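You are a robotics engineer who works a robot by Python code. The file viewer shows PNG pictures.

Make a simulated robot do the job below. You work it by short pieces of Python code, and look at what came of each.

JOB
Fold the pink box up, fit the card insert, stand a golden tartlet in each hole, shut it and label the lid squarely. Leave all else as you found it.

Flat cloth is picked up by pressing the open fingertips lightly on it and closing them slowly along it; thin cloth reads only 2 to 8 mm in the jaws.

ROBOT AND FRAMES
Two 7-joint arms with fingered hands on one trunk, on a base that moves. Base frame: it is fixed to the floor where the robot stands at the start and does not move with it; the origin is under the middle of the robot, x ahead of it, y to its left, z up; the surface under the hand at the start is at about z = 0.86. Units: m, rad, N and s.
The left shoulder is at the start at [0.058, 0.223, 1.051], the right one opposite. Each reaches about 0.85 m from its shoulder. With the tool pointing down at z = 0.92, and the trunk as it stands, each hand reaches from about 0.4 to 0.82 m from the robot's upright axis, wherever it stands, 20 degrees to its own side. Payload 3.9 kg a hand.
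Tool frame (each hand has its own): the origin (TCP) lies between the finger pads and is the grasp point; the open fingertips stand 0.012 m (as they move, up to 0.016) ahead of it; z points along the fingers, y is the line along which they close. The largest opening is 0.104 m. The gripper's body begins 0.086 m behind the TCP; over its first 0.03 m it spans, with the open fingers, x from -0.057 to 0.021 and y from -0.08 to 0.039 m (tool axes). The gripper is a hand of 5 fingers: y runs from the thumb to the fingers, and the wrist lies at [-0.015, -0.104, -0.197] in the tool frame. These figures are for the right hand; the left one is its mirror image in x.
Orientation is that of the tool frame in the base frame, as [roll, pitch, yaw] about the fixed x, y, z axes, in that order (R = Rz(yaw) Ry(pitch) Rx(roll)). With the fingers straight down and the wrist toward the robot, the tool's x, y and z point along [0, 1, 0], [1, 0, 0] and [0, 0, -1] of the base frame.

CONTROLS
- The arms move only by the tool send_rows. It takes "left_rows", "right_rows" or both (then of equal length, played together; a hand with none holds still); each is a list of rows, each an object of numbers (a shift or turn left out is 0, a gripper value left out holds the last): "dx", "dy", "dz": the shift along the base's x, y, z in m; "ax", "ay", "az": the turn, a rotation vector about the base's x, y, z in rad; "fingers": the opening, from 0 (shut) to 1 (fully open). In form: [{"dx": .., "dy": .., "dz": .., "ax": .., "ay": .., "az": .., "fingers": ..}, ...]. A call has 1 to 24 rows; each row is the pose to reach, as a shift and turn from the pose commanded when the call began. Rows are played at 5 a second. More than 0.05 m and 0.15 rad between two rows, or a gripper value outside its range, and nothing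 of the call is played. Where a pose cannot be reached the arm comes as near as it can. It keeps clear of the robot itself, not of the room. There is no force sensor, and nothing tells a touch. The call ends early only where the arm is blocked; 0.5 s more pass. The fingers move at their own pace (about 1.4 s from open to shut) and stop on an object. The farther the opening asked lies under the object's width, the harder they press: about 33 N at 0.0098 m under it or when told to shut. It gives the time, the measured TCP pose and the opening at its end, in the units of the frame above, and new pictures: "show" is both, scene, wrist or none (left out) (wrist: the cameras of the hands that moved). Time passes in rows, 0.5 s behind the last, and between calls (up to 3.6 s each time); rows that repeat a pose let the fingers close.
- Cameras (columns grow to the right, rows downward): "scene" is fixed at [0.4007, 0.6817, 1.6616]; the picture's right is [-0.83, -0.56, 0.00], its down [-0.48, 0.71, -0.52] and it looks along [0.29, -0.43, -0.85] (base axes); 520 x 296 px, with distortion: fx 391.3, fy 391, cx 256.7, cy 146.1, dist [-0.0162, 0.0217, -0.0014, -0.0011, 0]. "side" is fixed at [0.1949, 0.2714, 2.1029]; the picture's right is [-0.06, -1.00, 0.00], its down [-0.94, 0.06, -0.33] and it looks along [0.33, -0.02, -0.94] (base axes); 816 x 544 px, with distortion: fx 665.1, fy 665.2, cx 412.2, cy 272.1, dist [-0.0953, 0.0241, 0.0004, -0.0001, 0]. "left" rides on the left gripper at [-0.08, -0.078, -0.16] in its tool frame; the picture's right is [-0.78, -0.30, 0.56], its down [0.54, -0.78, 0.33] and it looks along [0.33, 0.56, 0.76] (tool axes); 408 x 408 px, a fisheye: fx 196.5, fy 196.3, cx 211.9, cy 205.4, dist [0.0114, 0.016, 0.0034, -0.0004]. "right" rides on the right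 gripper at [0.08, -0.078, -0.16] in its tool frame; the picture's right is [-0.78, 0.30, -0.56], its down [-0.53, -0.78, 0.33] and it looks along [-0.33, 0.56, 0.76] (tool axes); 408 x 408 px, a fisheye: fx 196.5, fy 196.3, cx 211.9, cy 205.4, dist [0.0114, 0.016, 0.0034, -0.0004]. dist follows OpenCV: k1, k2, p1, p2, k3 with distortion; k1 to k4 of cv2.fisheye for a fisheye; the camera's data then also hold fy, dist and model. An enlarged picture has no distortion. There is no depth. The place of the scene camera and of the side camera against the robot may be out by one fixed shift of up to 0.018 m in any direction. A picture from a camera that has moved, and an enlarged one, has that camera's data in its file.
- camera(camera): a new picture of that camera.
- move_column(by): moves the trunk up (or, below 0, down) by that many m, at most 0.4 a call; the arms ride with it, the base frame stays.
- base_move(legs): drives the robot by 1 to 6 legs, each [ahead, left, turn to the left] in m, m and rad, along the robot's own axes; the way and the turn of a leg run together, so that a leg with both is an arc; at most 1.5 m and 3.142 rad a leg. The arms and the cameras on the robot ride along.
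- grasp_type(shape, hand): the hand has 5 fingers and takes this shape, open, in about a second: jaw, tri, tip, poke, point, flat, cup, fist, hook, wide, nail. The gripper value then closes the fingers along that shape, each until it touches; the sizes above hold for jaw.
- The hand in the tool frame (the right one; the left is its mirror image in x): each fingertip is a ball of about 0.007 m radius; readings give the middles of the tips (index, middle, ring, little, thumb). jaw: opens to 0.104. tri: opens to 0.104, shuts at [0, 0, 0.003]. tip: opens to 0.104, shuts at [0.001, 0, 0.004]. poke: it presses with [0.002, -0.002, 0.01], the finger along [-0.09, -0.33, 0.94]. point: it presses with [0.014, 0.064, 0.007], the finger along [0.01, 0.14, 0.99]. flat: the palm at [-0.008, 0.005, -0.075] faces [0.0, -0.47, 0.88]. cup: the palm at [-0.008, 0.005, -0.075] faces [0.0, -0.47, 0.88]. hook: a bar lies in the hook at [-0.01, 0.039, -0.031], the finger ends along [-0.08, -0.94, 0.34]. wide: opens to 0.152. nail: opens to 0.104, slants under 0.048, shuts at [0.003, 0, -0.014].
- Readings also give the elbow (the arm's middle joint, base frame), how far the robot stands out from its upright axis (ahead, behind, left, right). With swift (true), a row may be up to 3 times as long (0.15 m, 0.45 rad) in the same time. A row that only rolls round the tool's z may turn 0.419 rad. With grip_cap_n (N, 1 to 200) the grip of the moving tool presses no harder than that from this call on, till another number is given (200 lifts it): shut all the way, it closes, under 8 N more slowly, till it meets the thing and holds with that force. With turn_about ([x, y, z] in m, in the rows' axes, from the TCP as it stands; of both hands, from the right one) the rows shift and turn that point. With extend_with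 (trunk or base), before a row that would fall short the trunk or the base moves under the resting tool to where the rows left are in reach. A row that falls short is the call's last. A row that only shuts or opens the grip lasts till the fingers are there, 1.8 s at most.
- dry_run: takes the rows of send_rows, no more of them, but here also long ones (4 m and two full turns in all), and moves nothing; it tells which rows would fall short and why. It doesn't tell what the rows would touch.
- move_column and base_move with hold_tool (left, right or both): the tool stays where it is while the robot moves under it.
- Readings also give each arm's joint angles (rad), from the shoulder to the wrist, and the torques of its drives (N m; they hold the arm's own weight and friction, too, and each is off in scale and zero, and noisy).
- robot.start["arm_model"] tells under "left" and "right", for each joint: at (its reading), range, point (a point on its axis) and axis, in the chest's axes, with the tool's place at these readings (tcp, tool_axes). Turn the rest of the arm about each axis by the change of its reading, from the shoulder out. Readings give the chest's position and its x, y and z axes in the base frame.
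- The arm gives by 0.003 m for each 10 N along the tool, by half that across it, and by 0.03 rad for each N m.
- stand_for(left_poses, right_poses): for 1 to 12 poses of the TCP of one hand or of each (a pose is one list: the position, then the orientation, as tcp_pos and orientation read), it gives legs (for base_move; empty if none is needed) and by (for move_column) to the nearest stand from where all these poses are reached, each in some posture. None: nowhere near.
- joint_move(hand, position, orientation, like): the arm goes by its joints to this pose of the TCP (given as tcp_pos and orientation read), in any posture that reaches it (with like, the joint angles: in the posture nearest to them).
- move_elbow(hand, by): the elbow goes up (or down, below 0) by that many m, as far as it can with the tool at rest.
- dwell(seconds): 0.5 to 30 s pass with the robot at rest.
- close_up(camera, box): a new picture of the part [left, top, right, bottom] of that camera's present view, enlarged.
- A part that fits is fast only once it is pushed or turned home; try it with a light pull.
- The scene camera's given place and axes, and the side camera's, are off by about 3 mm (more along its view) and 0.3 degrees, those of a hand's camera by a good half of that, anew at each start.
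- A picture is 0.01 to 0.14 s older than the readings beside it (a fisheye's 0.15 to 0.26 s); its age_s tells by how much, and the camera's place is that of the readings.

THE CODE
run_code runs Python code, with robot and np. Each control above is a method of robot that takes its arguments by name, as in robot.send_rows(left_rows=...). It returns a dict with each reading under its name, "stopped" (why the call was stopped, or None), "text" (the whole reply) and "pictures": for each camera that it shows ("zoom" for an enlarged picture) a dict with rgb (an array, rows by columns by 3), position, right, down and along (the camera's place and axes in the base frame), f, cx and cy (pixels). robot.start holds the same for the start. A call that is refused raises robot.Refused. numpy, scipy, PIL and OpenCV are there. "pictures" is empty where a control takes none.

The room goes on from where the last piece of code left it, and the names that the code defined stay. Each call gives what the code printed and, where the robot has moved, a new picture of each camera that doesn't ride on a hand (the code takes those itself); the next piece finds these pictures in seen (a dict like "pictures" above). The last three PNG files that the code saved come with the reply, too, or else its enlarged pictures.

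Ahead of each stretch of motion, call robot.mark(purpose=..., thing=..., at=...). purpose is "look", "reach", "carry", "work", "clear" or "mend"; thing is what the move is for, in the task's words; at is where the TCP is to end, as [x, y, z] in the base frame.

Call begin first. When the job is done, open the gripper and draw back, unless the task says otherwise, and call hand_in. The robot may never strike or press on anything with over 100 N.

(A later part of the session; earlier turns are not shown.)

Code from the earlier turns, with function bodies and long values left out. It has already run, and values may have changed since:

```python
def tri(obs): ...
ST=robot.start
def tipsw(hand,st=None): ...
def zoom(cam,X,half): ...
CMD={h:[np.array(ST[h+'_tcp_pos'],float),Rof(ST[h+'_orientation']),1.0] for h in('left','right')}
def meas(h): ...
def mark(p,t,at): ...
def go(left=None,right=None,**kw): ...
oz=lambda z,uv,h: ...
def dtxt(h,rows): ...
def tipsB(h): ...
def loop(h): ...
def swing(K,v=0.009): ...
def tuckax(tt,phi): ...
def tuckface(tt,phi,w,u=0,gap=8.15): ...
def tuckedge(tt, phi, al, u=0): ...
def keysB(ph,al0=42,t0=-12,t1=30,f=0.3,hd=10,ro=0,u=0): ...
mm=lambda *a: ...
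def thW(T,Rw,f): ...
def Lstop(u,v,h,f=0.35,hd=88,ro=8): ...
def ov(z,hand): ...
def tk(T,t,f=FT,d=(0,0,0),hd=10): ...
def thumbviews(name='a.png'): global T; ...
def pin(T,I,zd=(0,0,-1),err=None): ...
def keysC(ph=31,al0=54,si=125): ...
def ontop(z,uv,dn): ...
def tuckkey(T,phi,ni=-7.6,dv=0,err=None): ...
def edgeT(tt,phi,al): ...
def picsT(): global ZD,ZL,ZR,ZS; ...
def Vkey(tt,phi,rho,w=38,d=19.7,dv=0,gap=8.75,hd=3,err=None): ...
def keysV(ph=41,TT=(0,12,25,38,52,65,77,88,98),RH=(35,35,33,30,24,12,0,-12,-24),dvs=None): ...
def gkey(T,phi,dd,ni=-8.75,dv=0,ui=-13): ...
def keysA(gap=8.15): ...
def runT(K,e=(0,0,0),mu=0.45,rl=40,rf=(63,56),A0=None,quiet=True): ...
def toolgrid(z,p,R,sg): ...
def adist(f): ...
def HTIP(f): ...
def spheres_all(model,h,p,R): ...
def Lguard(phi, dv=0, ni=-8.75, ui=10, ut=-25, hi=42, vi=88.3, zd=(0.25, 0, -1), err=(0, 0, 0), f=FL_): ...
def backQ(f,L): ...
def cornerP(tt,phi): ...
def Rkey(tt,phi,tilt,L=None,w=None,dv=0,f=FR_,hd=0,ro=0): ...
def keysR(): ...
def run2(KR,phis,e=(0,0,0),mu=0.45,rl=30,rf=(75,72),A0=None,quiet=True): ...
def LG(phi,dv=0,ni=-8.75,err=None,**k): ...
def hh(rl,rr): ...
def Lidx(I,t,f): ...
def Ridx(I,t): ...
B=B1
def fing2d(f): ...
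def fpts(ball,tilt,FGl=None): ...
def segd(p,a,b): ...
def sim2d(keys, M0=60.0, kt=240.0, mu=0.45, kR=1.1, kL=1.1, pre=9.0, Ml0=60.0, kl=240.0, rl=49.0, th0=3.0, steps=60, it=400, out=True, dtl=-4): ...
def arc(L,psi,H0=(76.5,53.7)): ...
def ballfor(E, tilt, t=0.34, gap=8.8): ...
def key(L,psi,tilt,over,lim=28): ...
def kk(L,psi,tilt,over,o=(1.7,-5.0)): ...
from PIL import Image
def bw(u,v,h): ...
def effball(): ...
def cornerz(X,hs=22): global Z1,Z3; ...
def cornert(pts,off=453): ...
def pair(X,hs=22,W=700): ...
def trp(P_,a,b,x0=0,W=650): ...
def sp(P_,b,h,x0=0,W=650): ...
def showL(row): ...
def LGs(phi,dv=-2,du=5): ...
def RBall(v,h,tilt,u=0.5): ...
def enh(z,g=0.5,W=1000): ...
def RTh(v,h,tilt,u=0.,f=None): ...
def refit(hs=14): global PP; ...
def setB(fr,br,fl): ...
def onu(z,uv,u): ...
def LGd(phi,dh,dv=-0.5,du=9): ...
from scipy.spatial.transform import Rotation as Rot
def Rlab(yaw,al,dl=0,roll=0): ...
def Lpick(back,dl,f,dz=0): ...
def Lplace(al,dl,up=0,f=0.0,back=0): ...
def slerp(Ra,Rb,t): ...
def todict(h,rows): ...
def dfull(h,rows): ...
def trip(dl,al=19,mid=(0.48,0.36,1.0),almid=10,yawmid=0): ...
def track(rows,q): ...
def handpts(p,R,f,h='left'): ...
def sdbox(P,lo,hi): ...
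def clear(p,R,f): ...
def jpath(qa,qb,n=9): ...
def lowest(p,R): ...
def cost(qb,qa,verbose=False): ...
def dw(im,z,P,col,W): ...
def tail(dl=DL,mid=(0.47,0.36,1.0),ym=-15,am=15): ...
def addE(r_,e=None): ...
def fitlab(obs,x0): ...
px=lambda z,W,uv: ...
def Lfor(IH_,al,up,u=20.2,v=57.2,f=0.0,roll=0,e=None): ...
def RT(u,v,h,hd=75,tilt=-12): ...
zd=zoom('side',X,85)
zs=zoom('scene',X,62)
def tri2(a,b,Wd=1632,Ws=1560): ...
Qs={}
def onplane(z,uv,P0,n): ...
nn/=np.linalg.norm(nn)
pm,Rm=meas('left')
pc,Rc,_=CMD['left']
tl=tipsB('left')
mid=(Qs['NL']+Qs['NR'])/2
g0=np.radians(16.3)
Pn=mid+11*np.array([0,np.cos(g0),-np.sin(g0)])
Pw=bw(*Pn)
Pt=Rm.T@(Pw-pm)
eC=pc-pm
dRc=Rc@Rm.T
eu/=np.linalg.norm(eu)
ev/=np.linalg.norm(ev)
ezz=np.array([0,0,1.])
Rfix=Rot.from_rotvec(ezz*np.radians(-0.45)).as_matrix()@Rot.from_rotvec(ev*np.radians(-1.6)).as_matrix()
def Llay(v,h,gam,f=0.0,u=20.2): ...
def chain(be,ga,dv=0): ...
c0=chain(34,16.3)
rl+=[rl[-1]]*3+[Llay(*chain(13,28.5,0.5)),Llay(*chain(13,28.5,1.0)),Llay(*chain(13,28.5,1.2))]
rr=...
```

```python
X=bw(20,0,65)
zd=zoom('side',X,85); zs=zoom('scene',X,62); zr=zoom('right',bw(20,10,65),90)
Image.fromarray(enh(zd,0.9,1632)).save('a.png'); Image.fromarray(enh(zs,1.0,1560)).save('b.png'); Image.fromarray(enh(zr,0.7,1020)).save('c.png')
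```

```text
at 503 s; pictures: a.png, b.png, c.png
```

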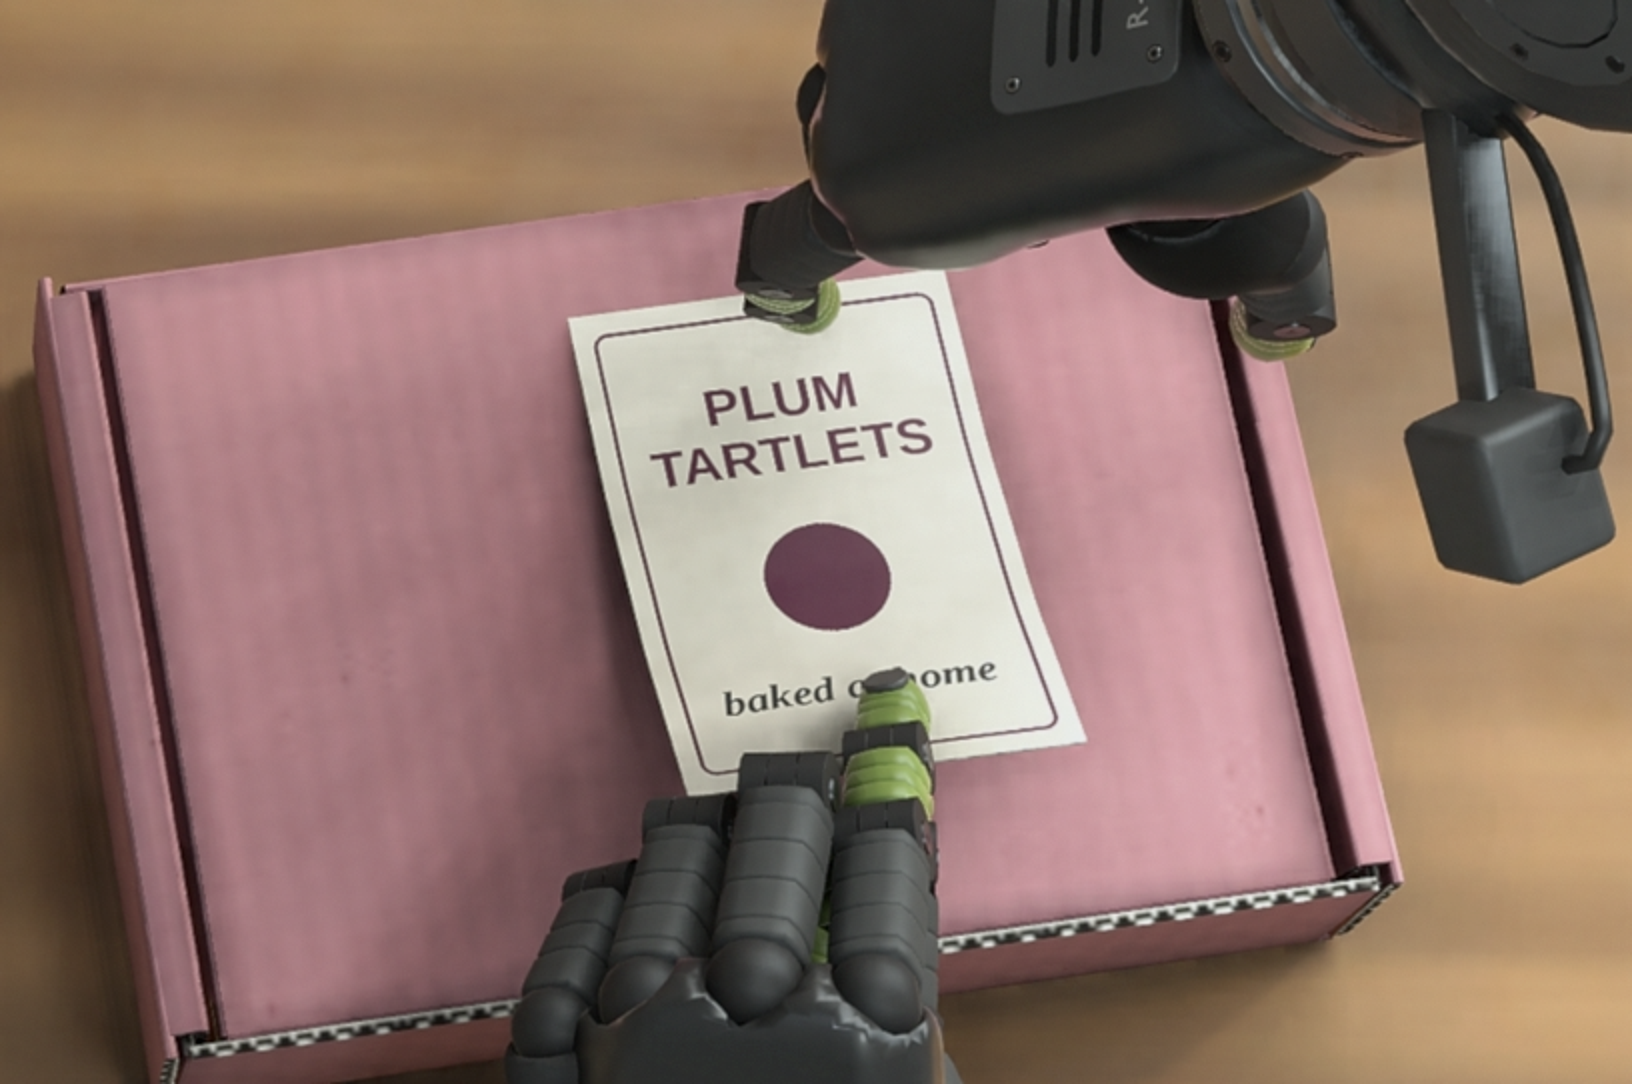

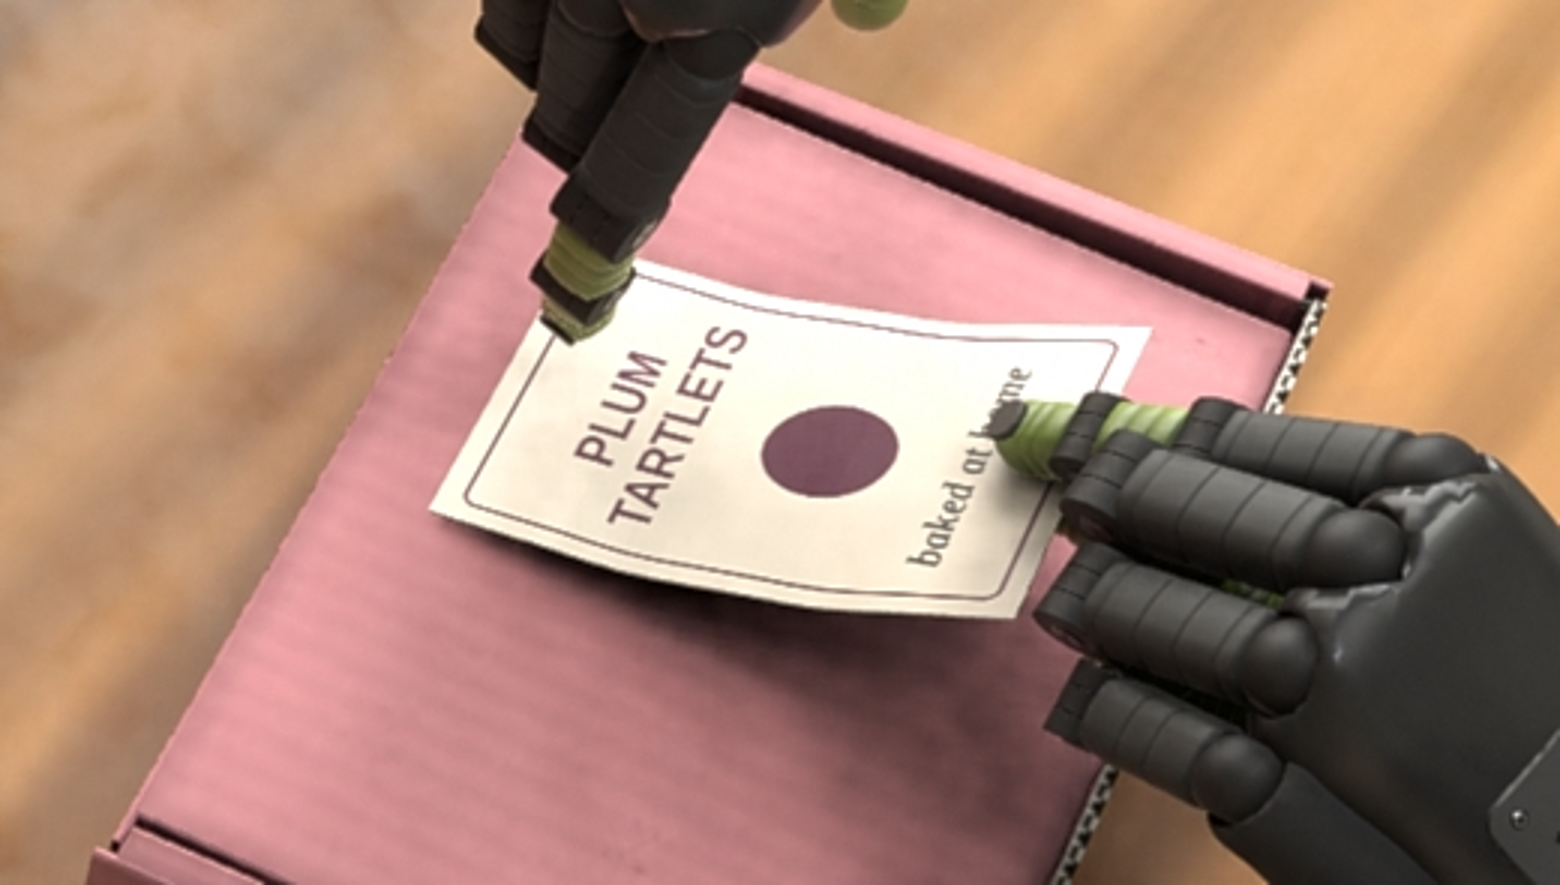

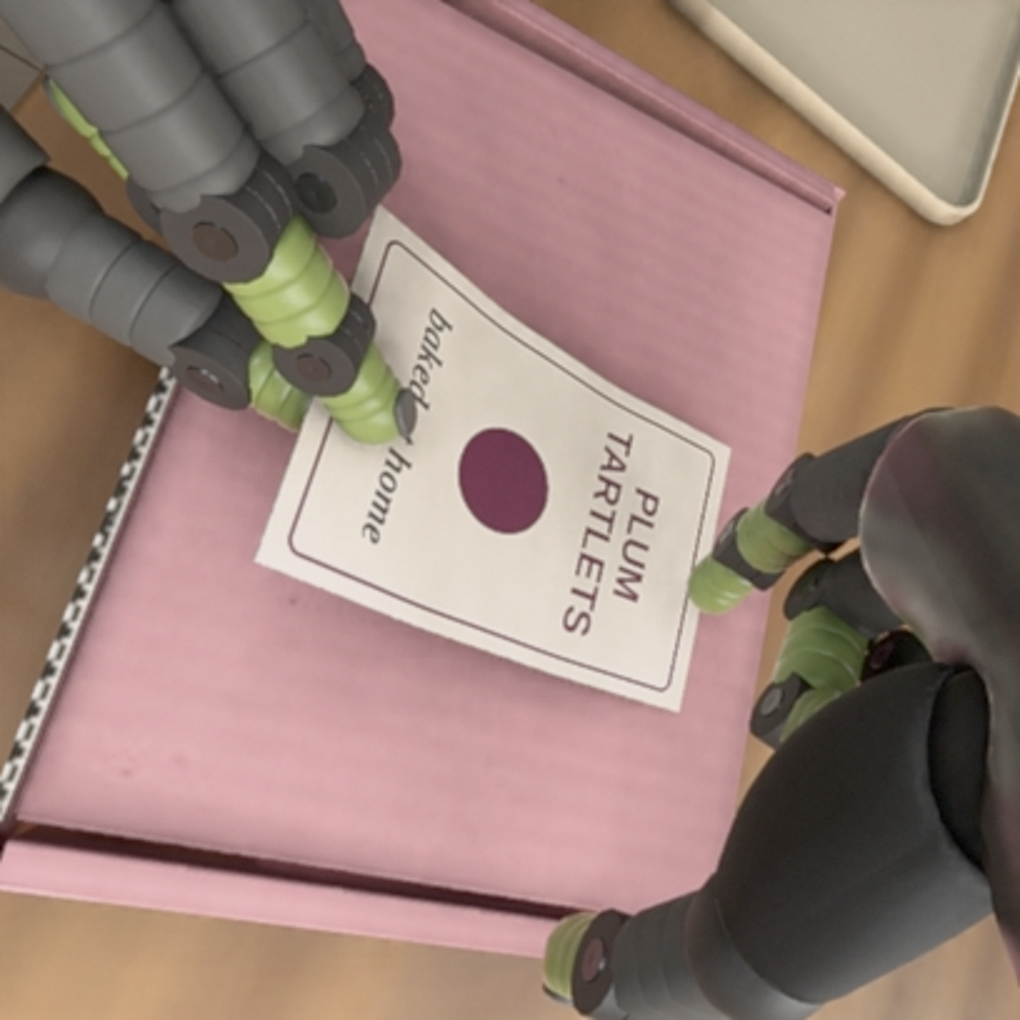

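```python
for n,a,b in [('FL',(568,319),(428,510)),('NR',(1086,742),(1153,326))]:
    q_,e_=tri2(a,b); print(n,np.round(q_,1),round(e_,2))
for n,a in [('FL',(568,319)),('FR',(944,269))]: print(n,np.round(B.l(oz(zd,px(zd,1632,a),0.86+0.0555))*1000,1))
for n,a in [('FL',(731,447)),('FR',(679,711))]: print(n,'hand cam',np.round(B.l(oz(zr,px(zr,1020,a),0.86+0.0555))*1000,1))
for uv in [(428,510),(520,542),(600,569),(700,591),(820,610),(920,615),(1015,618)]: print(np.round(onplane(zs,px(zs,1560,uv),np.array([-18.,0,0]),np.array([1.,0,0])),1))
for a,h in [((1403,881),53.6),((42,279),53.6)]: print(np.round(B.l(oz(zd,px(zd,1632,a),0.86+h/1000))*1000,1))
print(tipsB('left'),tipsB('right'))
```

```text
FL [-18.1  55.6  54.6] 0.12
NR [ 56.9 -51.6  92.8] 0.16
FL [-18.3  55.2  55.5]
FR [57.7 54.8 55.5]
FL hand cam [-23.6  55.9  55.5]
FR hand cam [52.  55.6 55.5]
[-18.   55.7  54.6]
[-18.   37.1  56.4]
[-18.   21.3  58.2]
[-18.    2.4  63.6]
[-18.  -19.2  71.9]
[-18.  -35.9  81.5]
[-18.  -51.3  90.8]
[120.9 -79.   53.6]
[-120.2   78.9   53.6]
[[ 21.5361 -39.7962  90.9745]
 [ 20.9502 -45.0441  83.8012]] [[ 22.4518  47.2796  77.7238]
 [106.6161  24.8542  96.0237]]
at 503 s; pictures: none, as the robot has not moved
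```

```python
v0,h0,g_=chain(13,28.5)
rl=[Llay(v0+1,h0,g_),Llay(v0+2,h0,g_),Llay(v0+2.4,h0-0.3,g_),Llay(v0+2.4,h0-0.5,g_),Llay(v0+2.4,h0-0.5,g_)]
rr=[RT(25,43,70),RT(24,41,65),RT(24,41,61),RT(24,41,58),RT(24,41,55)]
mark('work','label',rr[-1][0])
go(rl,rr)
print(tipsB('right'),ST['right_joint torques'])
rl=[Llay(v0+2.4,h0,g_,0.12),Llay(v0,h0+0.5,g_,0.14),Llay(v0-6,h0+1,g_,0.14),Llay(v0-15,h0+2,g_,0.14),Llay(v0-27,h0+5,g_,0.14),Llay(v0-42,h0+11,g_,0.14),Llay(v0-56,h0+19,g_,0.14)]
print([clear(*r_)['box'] for r_ in rl],dtxt('left',rl))
```

```text
left tcp [0.4611 0.0499 0.9499] err mm [-2.   2.3  1.3] rot [ 0.2 -0.1 -0.1] w 0.0002 elbow [0.1442, 0.3155, 0.738] q [0.501, -0.01, -0.967, 2.122, 2.047, 1.047, -1.936]
right tcp [0.538  0.011  0.9355] err mm [-1.6 -0.2  4. ] rot [ 0.7 -0.2 -0.2] w 0.0746 elbow [0.3106, -0.2546, 1.134] q [2.051, 0.499, -1.745, 1.304, 2.096, -1.25, -0.642]
t 504.3 chest [-0.0102, 0.1087, 1.0525]
[[ 22.4149  41.725   63.5086]
 [104.9722  19.9969  80.804 ]] [12.83, -0.32, 4.04, -0.75, -0.67, 0.22, -0.02]
[(3, 'thumb'), (4, 'thumb'), (5, 'thumb'), (6, 'thumb'), (13, 'thumb'), (25, 'thumb'), (38, 'thumb')] every row is in reach
at 504 s; pictures: scene, side
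```

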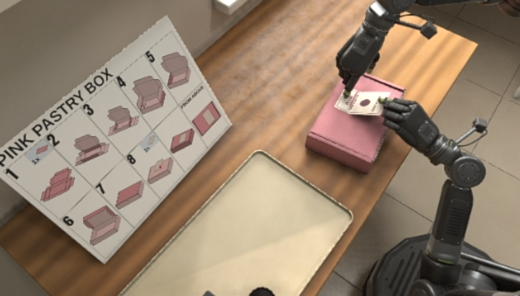

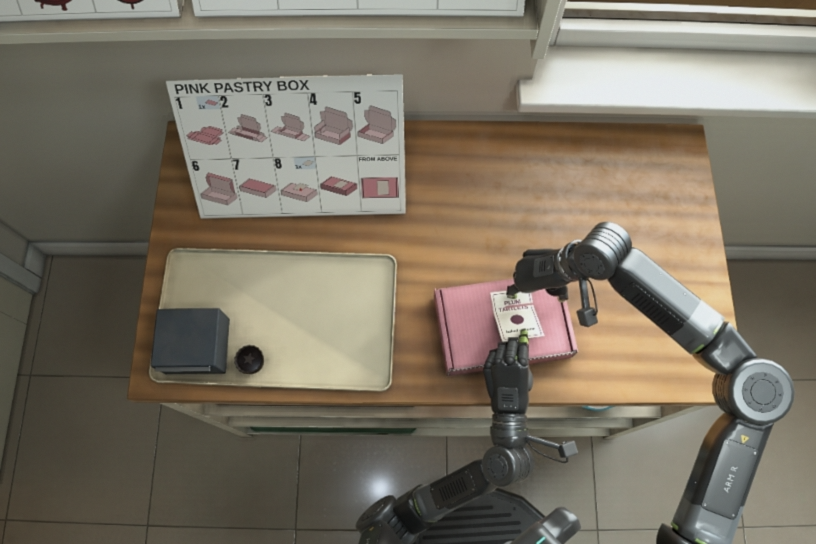

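```python
def labpics():
    global zd,zs,zr
    X=bw(20,0,60)
    zd=zoom('side',X,85); zs=zoom('scene',X,62); zr=zoom('right',bw(20,10,60),100)
    Image.fromarray(enh(zd,0.9,1632)).save('a.png'); Image.fromarray(enh(zs,1.0,1560)).save('b.png'); Image.fromarray(enh(zr,0.7,1020)).save('c.png')
labpics()
```

```text
at 504 s; pictures: a.png, b.png, c.png
```

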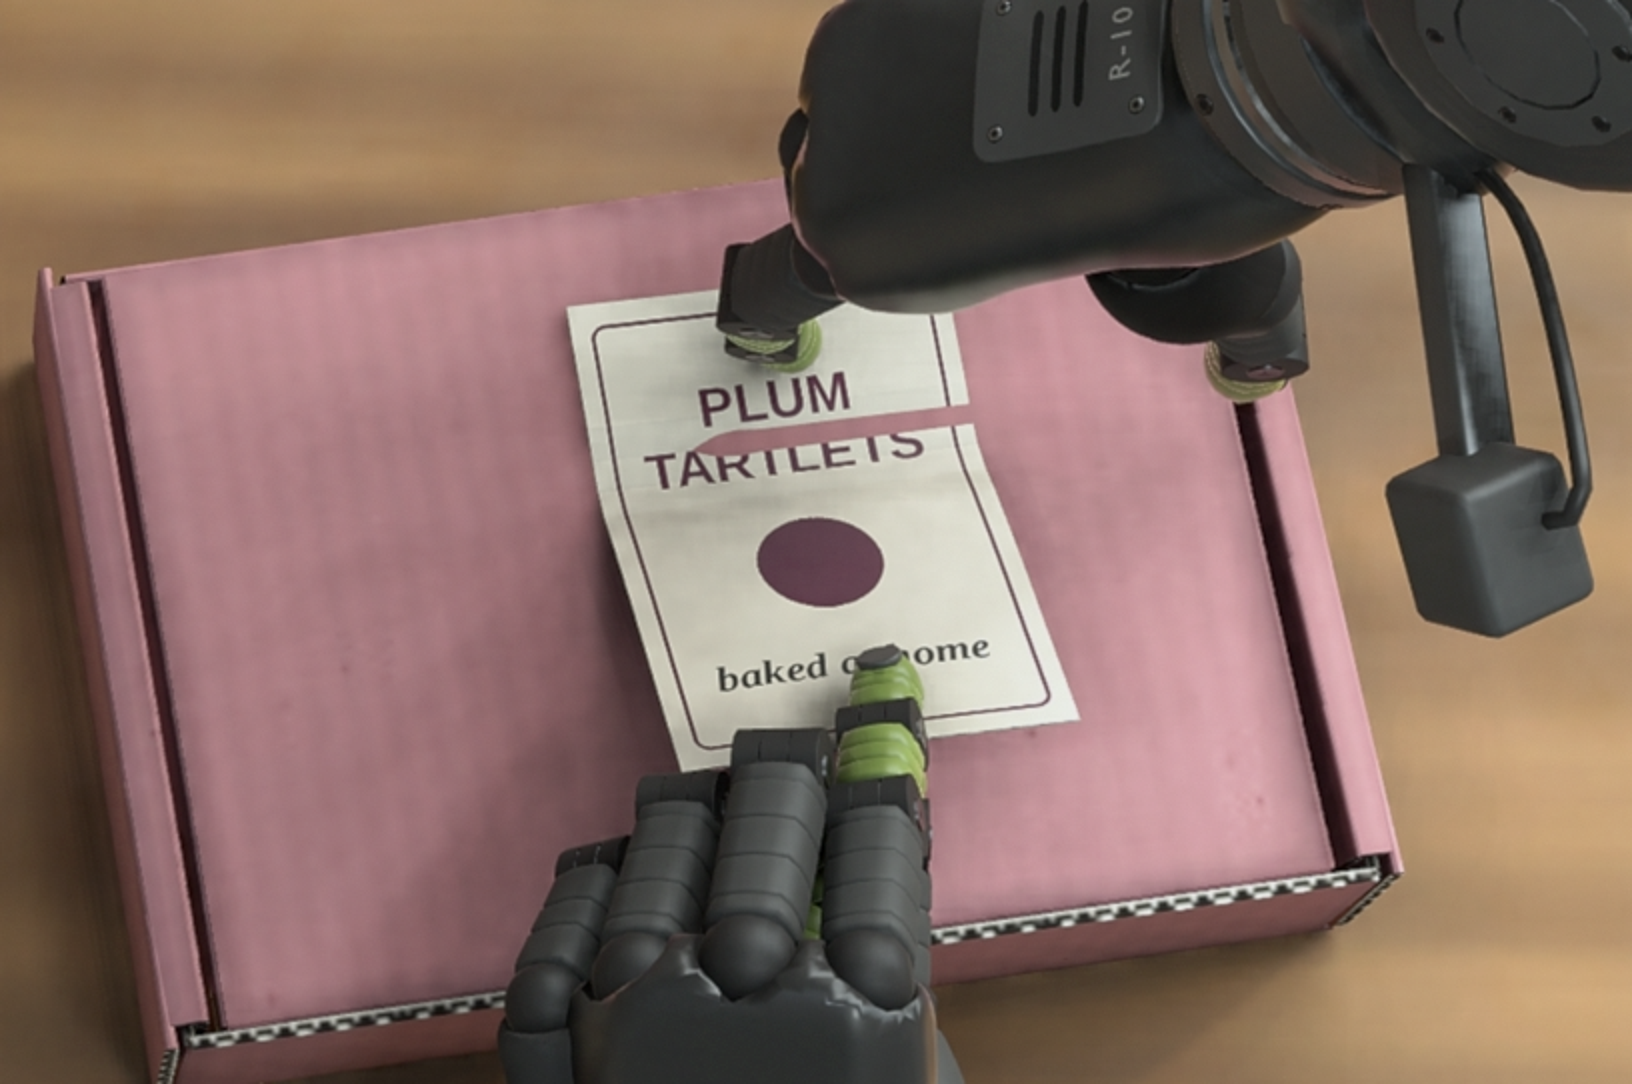

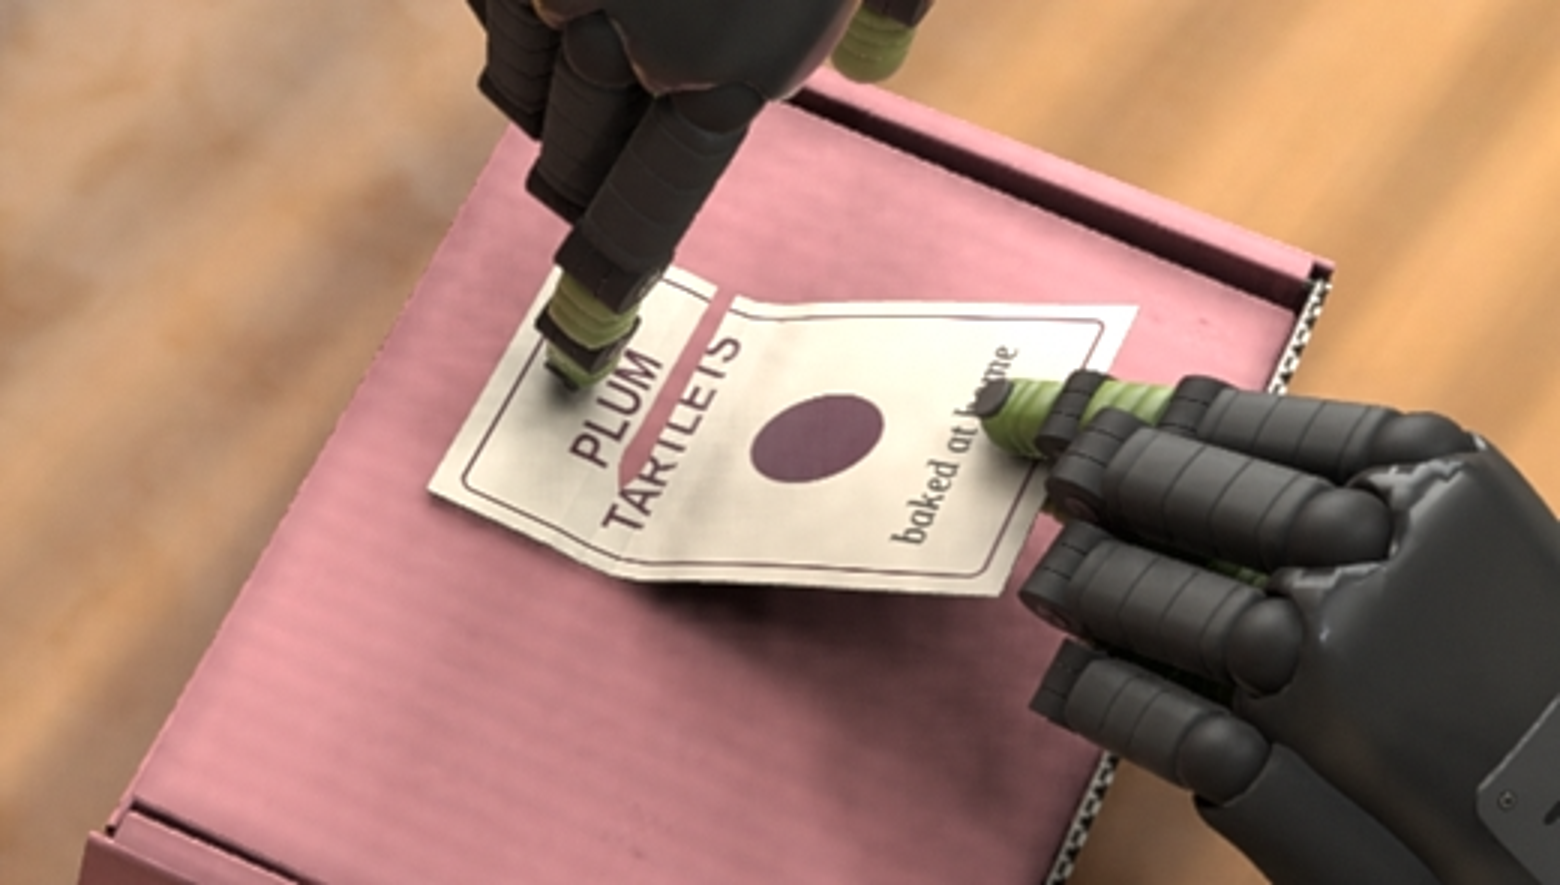

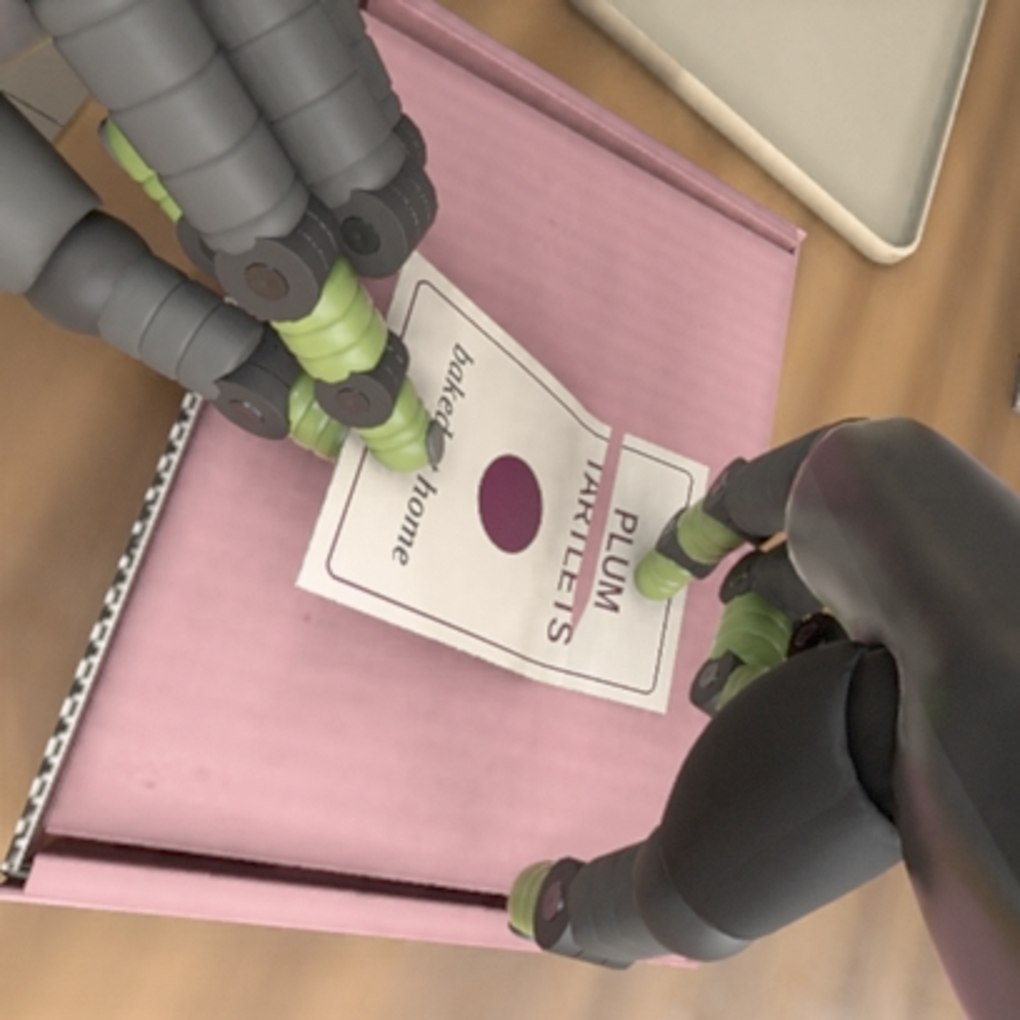

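```python
mark('clear','label',rl[-1][0])
go(rl,None)
```

```text
left tcp [0.4026 0.0413 0.9687] err mm [-2.3 -1.3  0.6] rot [0.2 0.1 0.1] w 0.0169 elbow [0.1336, 0.3079, 0.7395] q [0.478, -0.026, -1.117, 2.248, 1.974, 1.199, -2.014]
right tcp [0.5379 0.011  0.9358] err mm [-1.7 -0.2  4.3] rot [ 0.9 -0.2 -0.1] w 0.0781 elbow [0.3118, -0.2528, 1.1333] q [2.044, 0.499, -1.747, 1.302, 2.096, -1.244, -0.646]
t 507.1 chest [-0.0108, 0.1076, 1.0544]
at 507 s; pictures: scene, side
```

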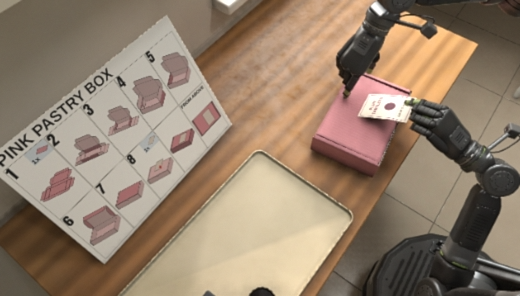

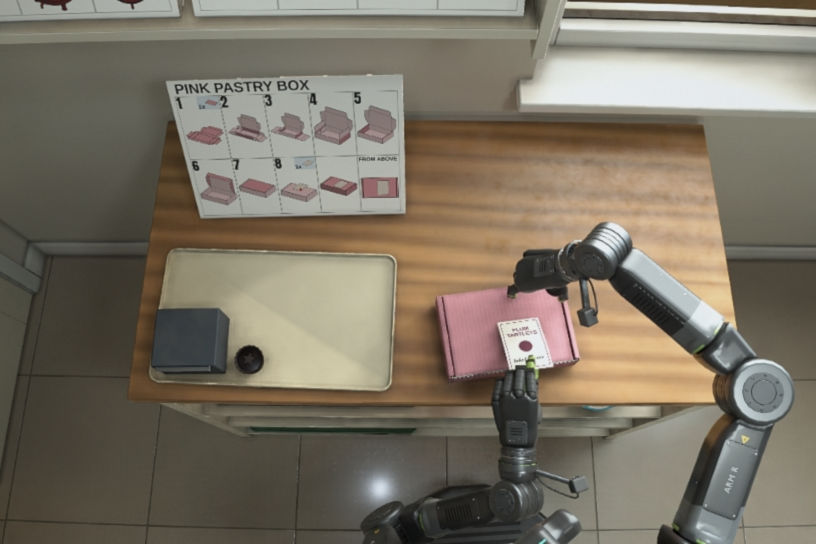

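```python
labpics()
```

```text
at 508 s; pictures: a.png, b.png, c.png
```

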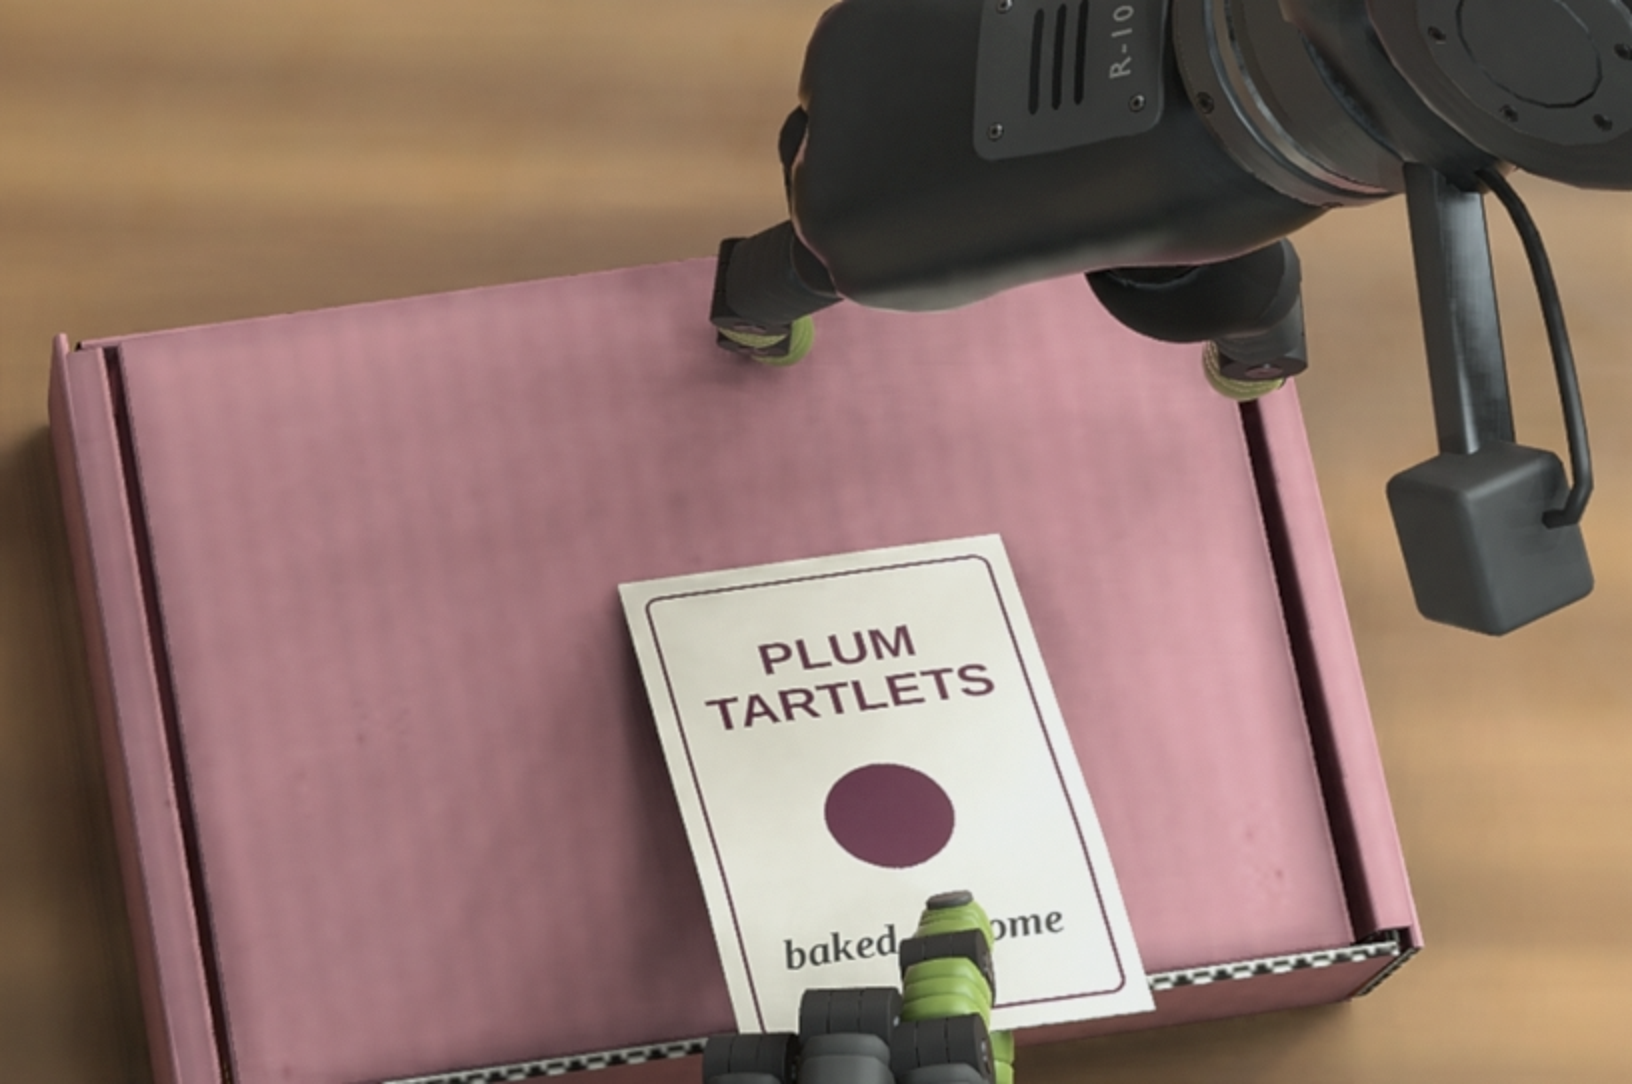

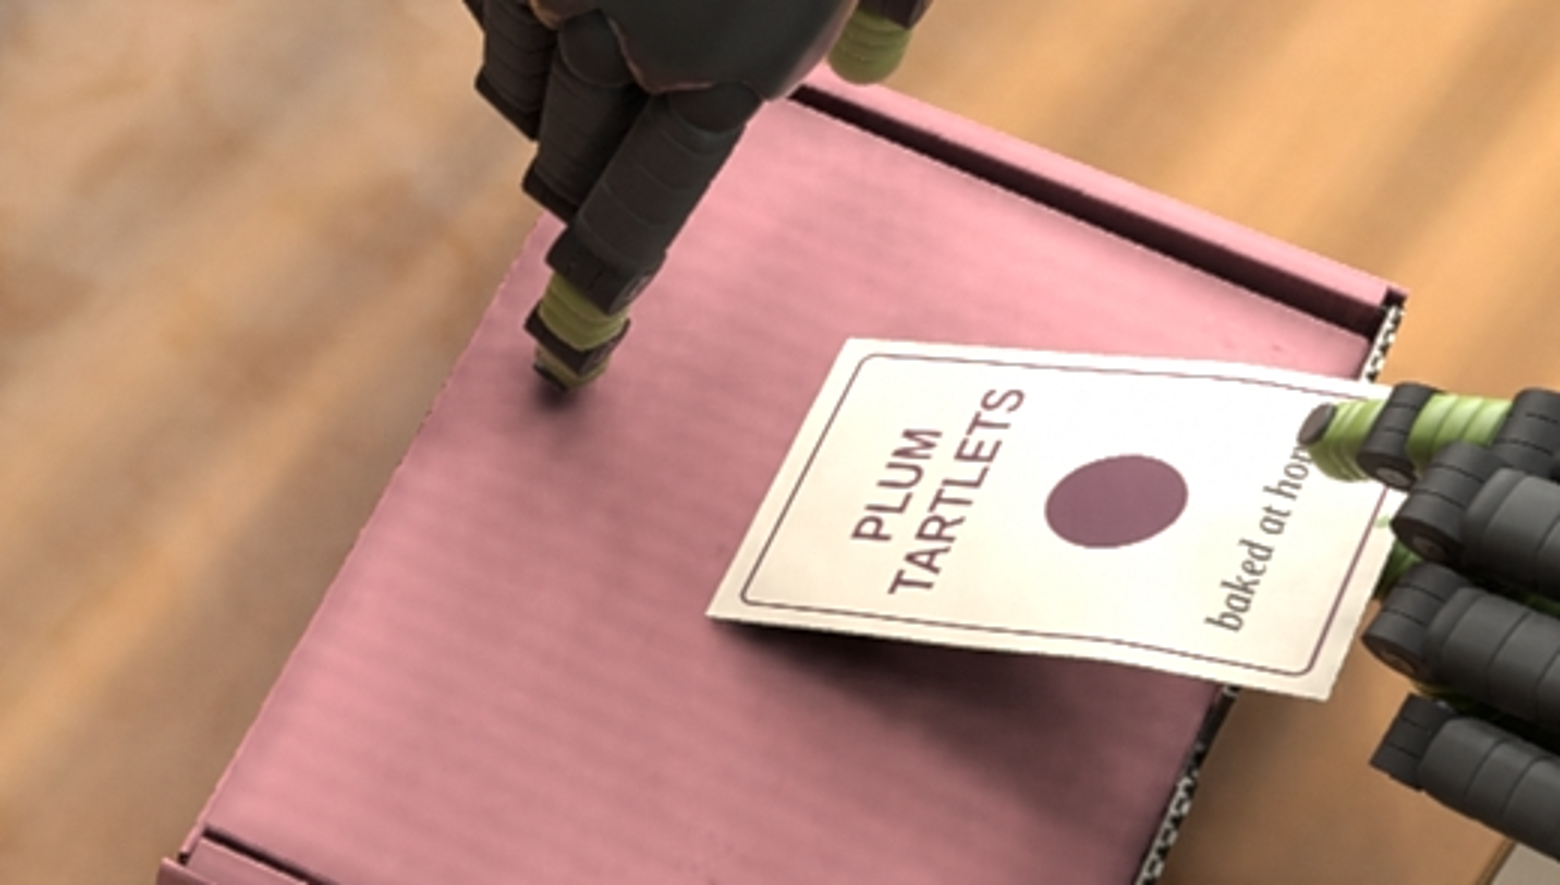

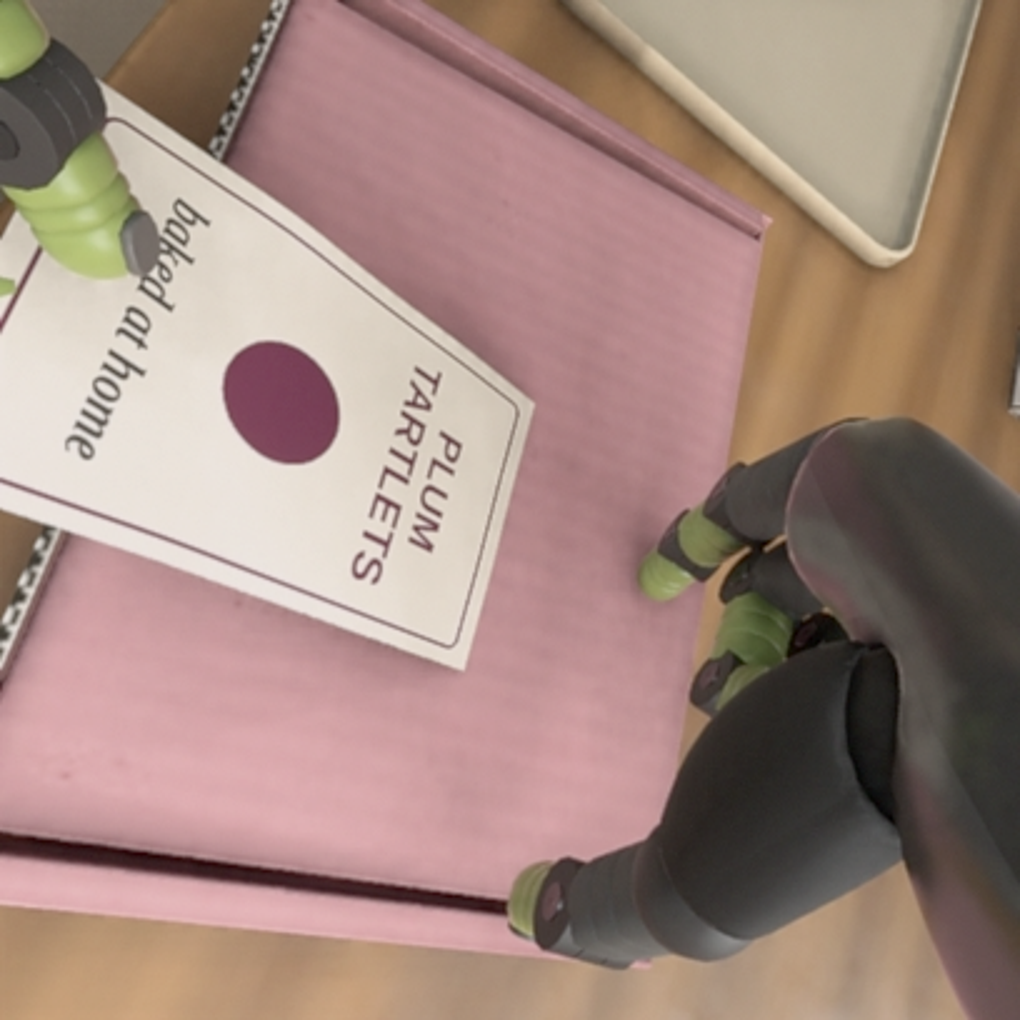

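```python
T_=tipsw('left'); X=(T_[0]+T_[4])/2
print(ST['left_fingertips'],tipsB('left'),tipsB('right'))
z1=zoom('left',X,34); z2=zoom('right',X,34); z3=zoom('scene',X,18); z4=zoom('side',X,22)
Image.fromarray(np.hstack([enh(z1,0.6,950),enh(z2,0.7,950)])).save('a.png')
Image.fromarray(np.vstack([enh(z3,0.8,1100),enh(z4,0.8,1100)])).save('b.png')
```

```text
[[0.0009, 0.0139, 0.0034], [0.0094, -0.0032, -0.048], [0.0245, -0.0062, -0.0564], [0.036, -0.0083, -0.0623], [-0.001, -0.0146, 0.0023]] [[  18.06    -91.536   119.4745]
 [  24.6468 -105.3148   95.312 ]] [[ 21.4059  43.6745  63.588 ]
 [105.0067  19.9776  80.9266]]
at 508 s; pictures: a.png, b.png
```

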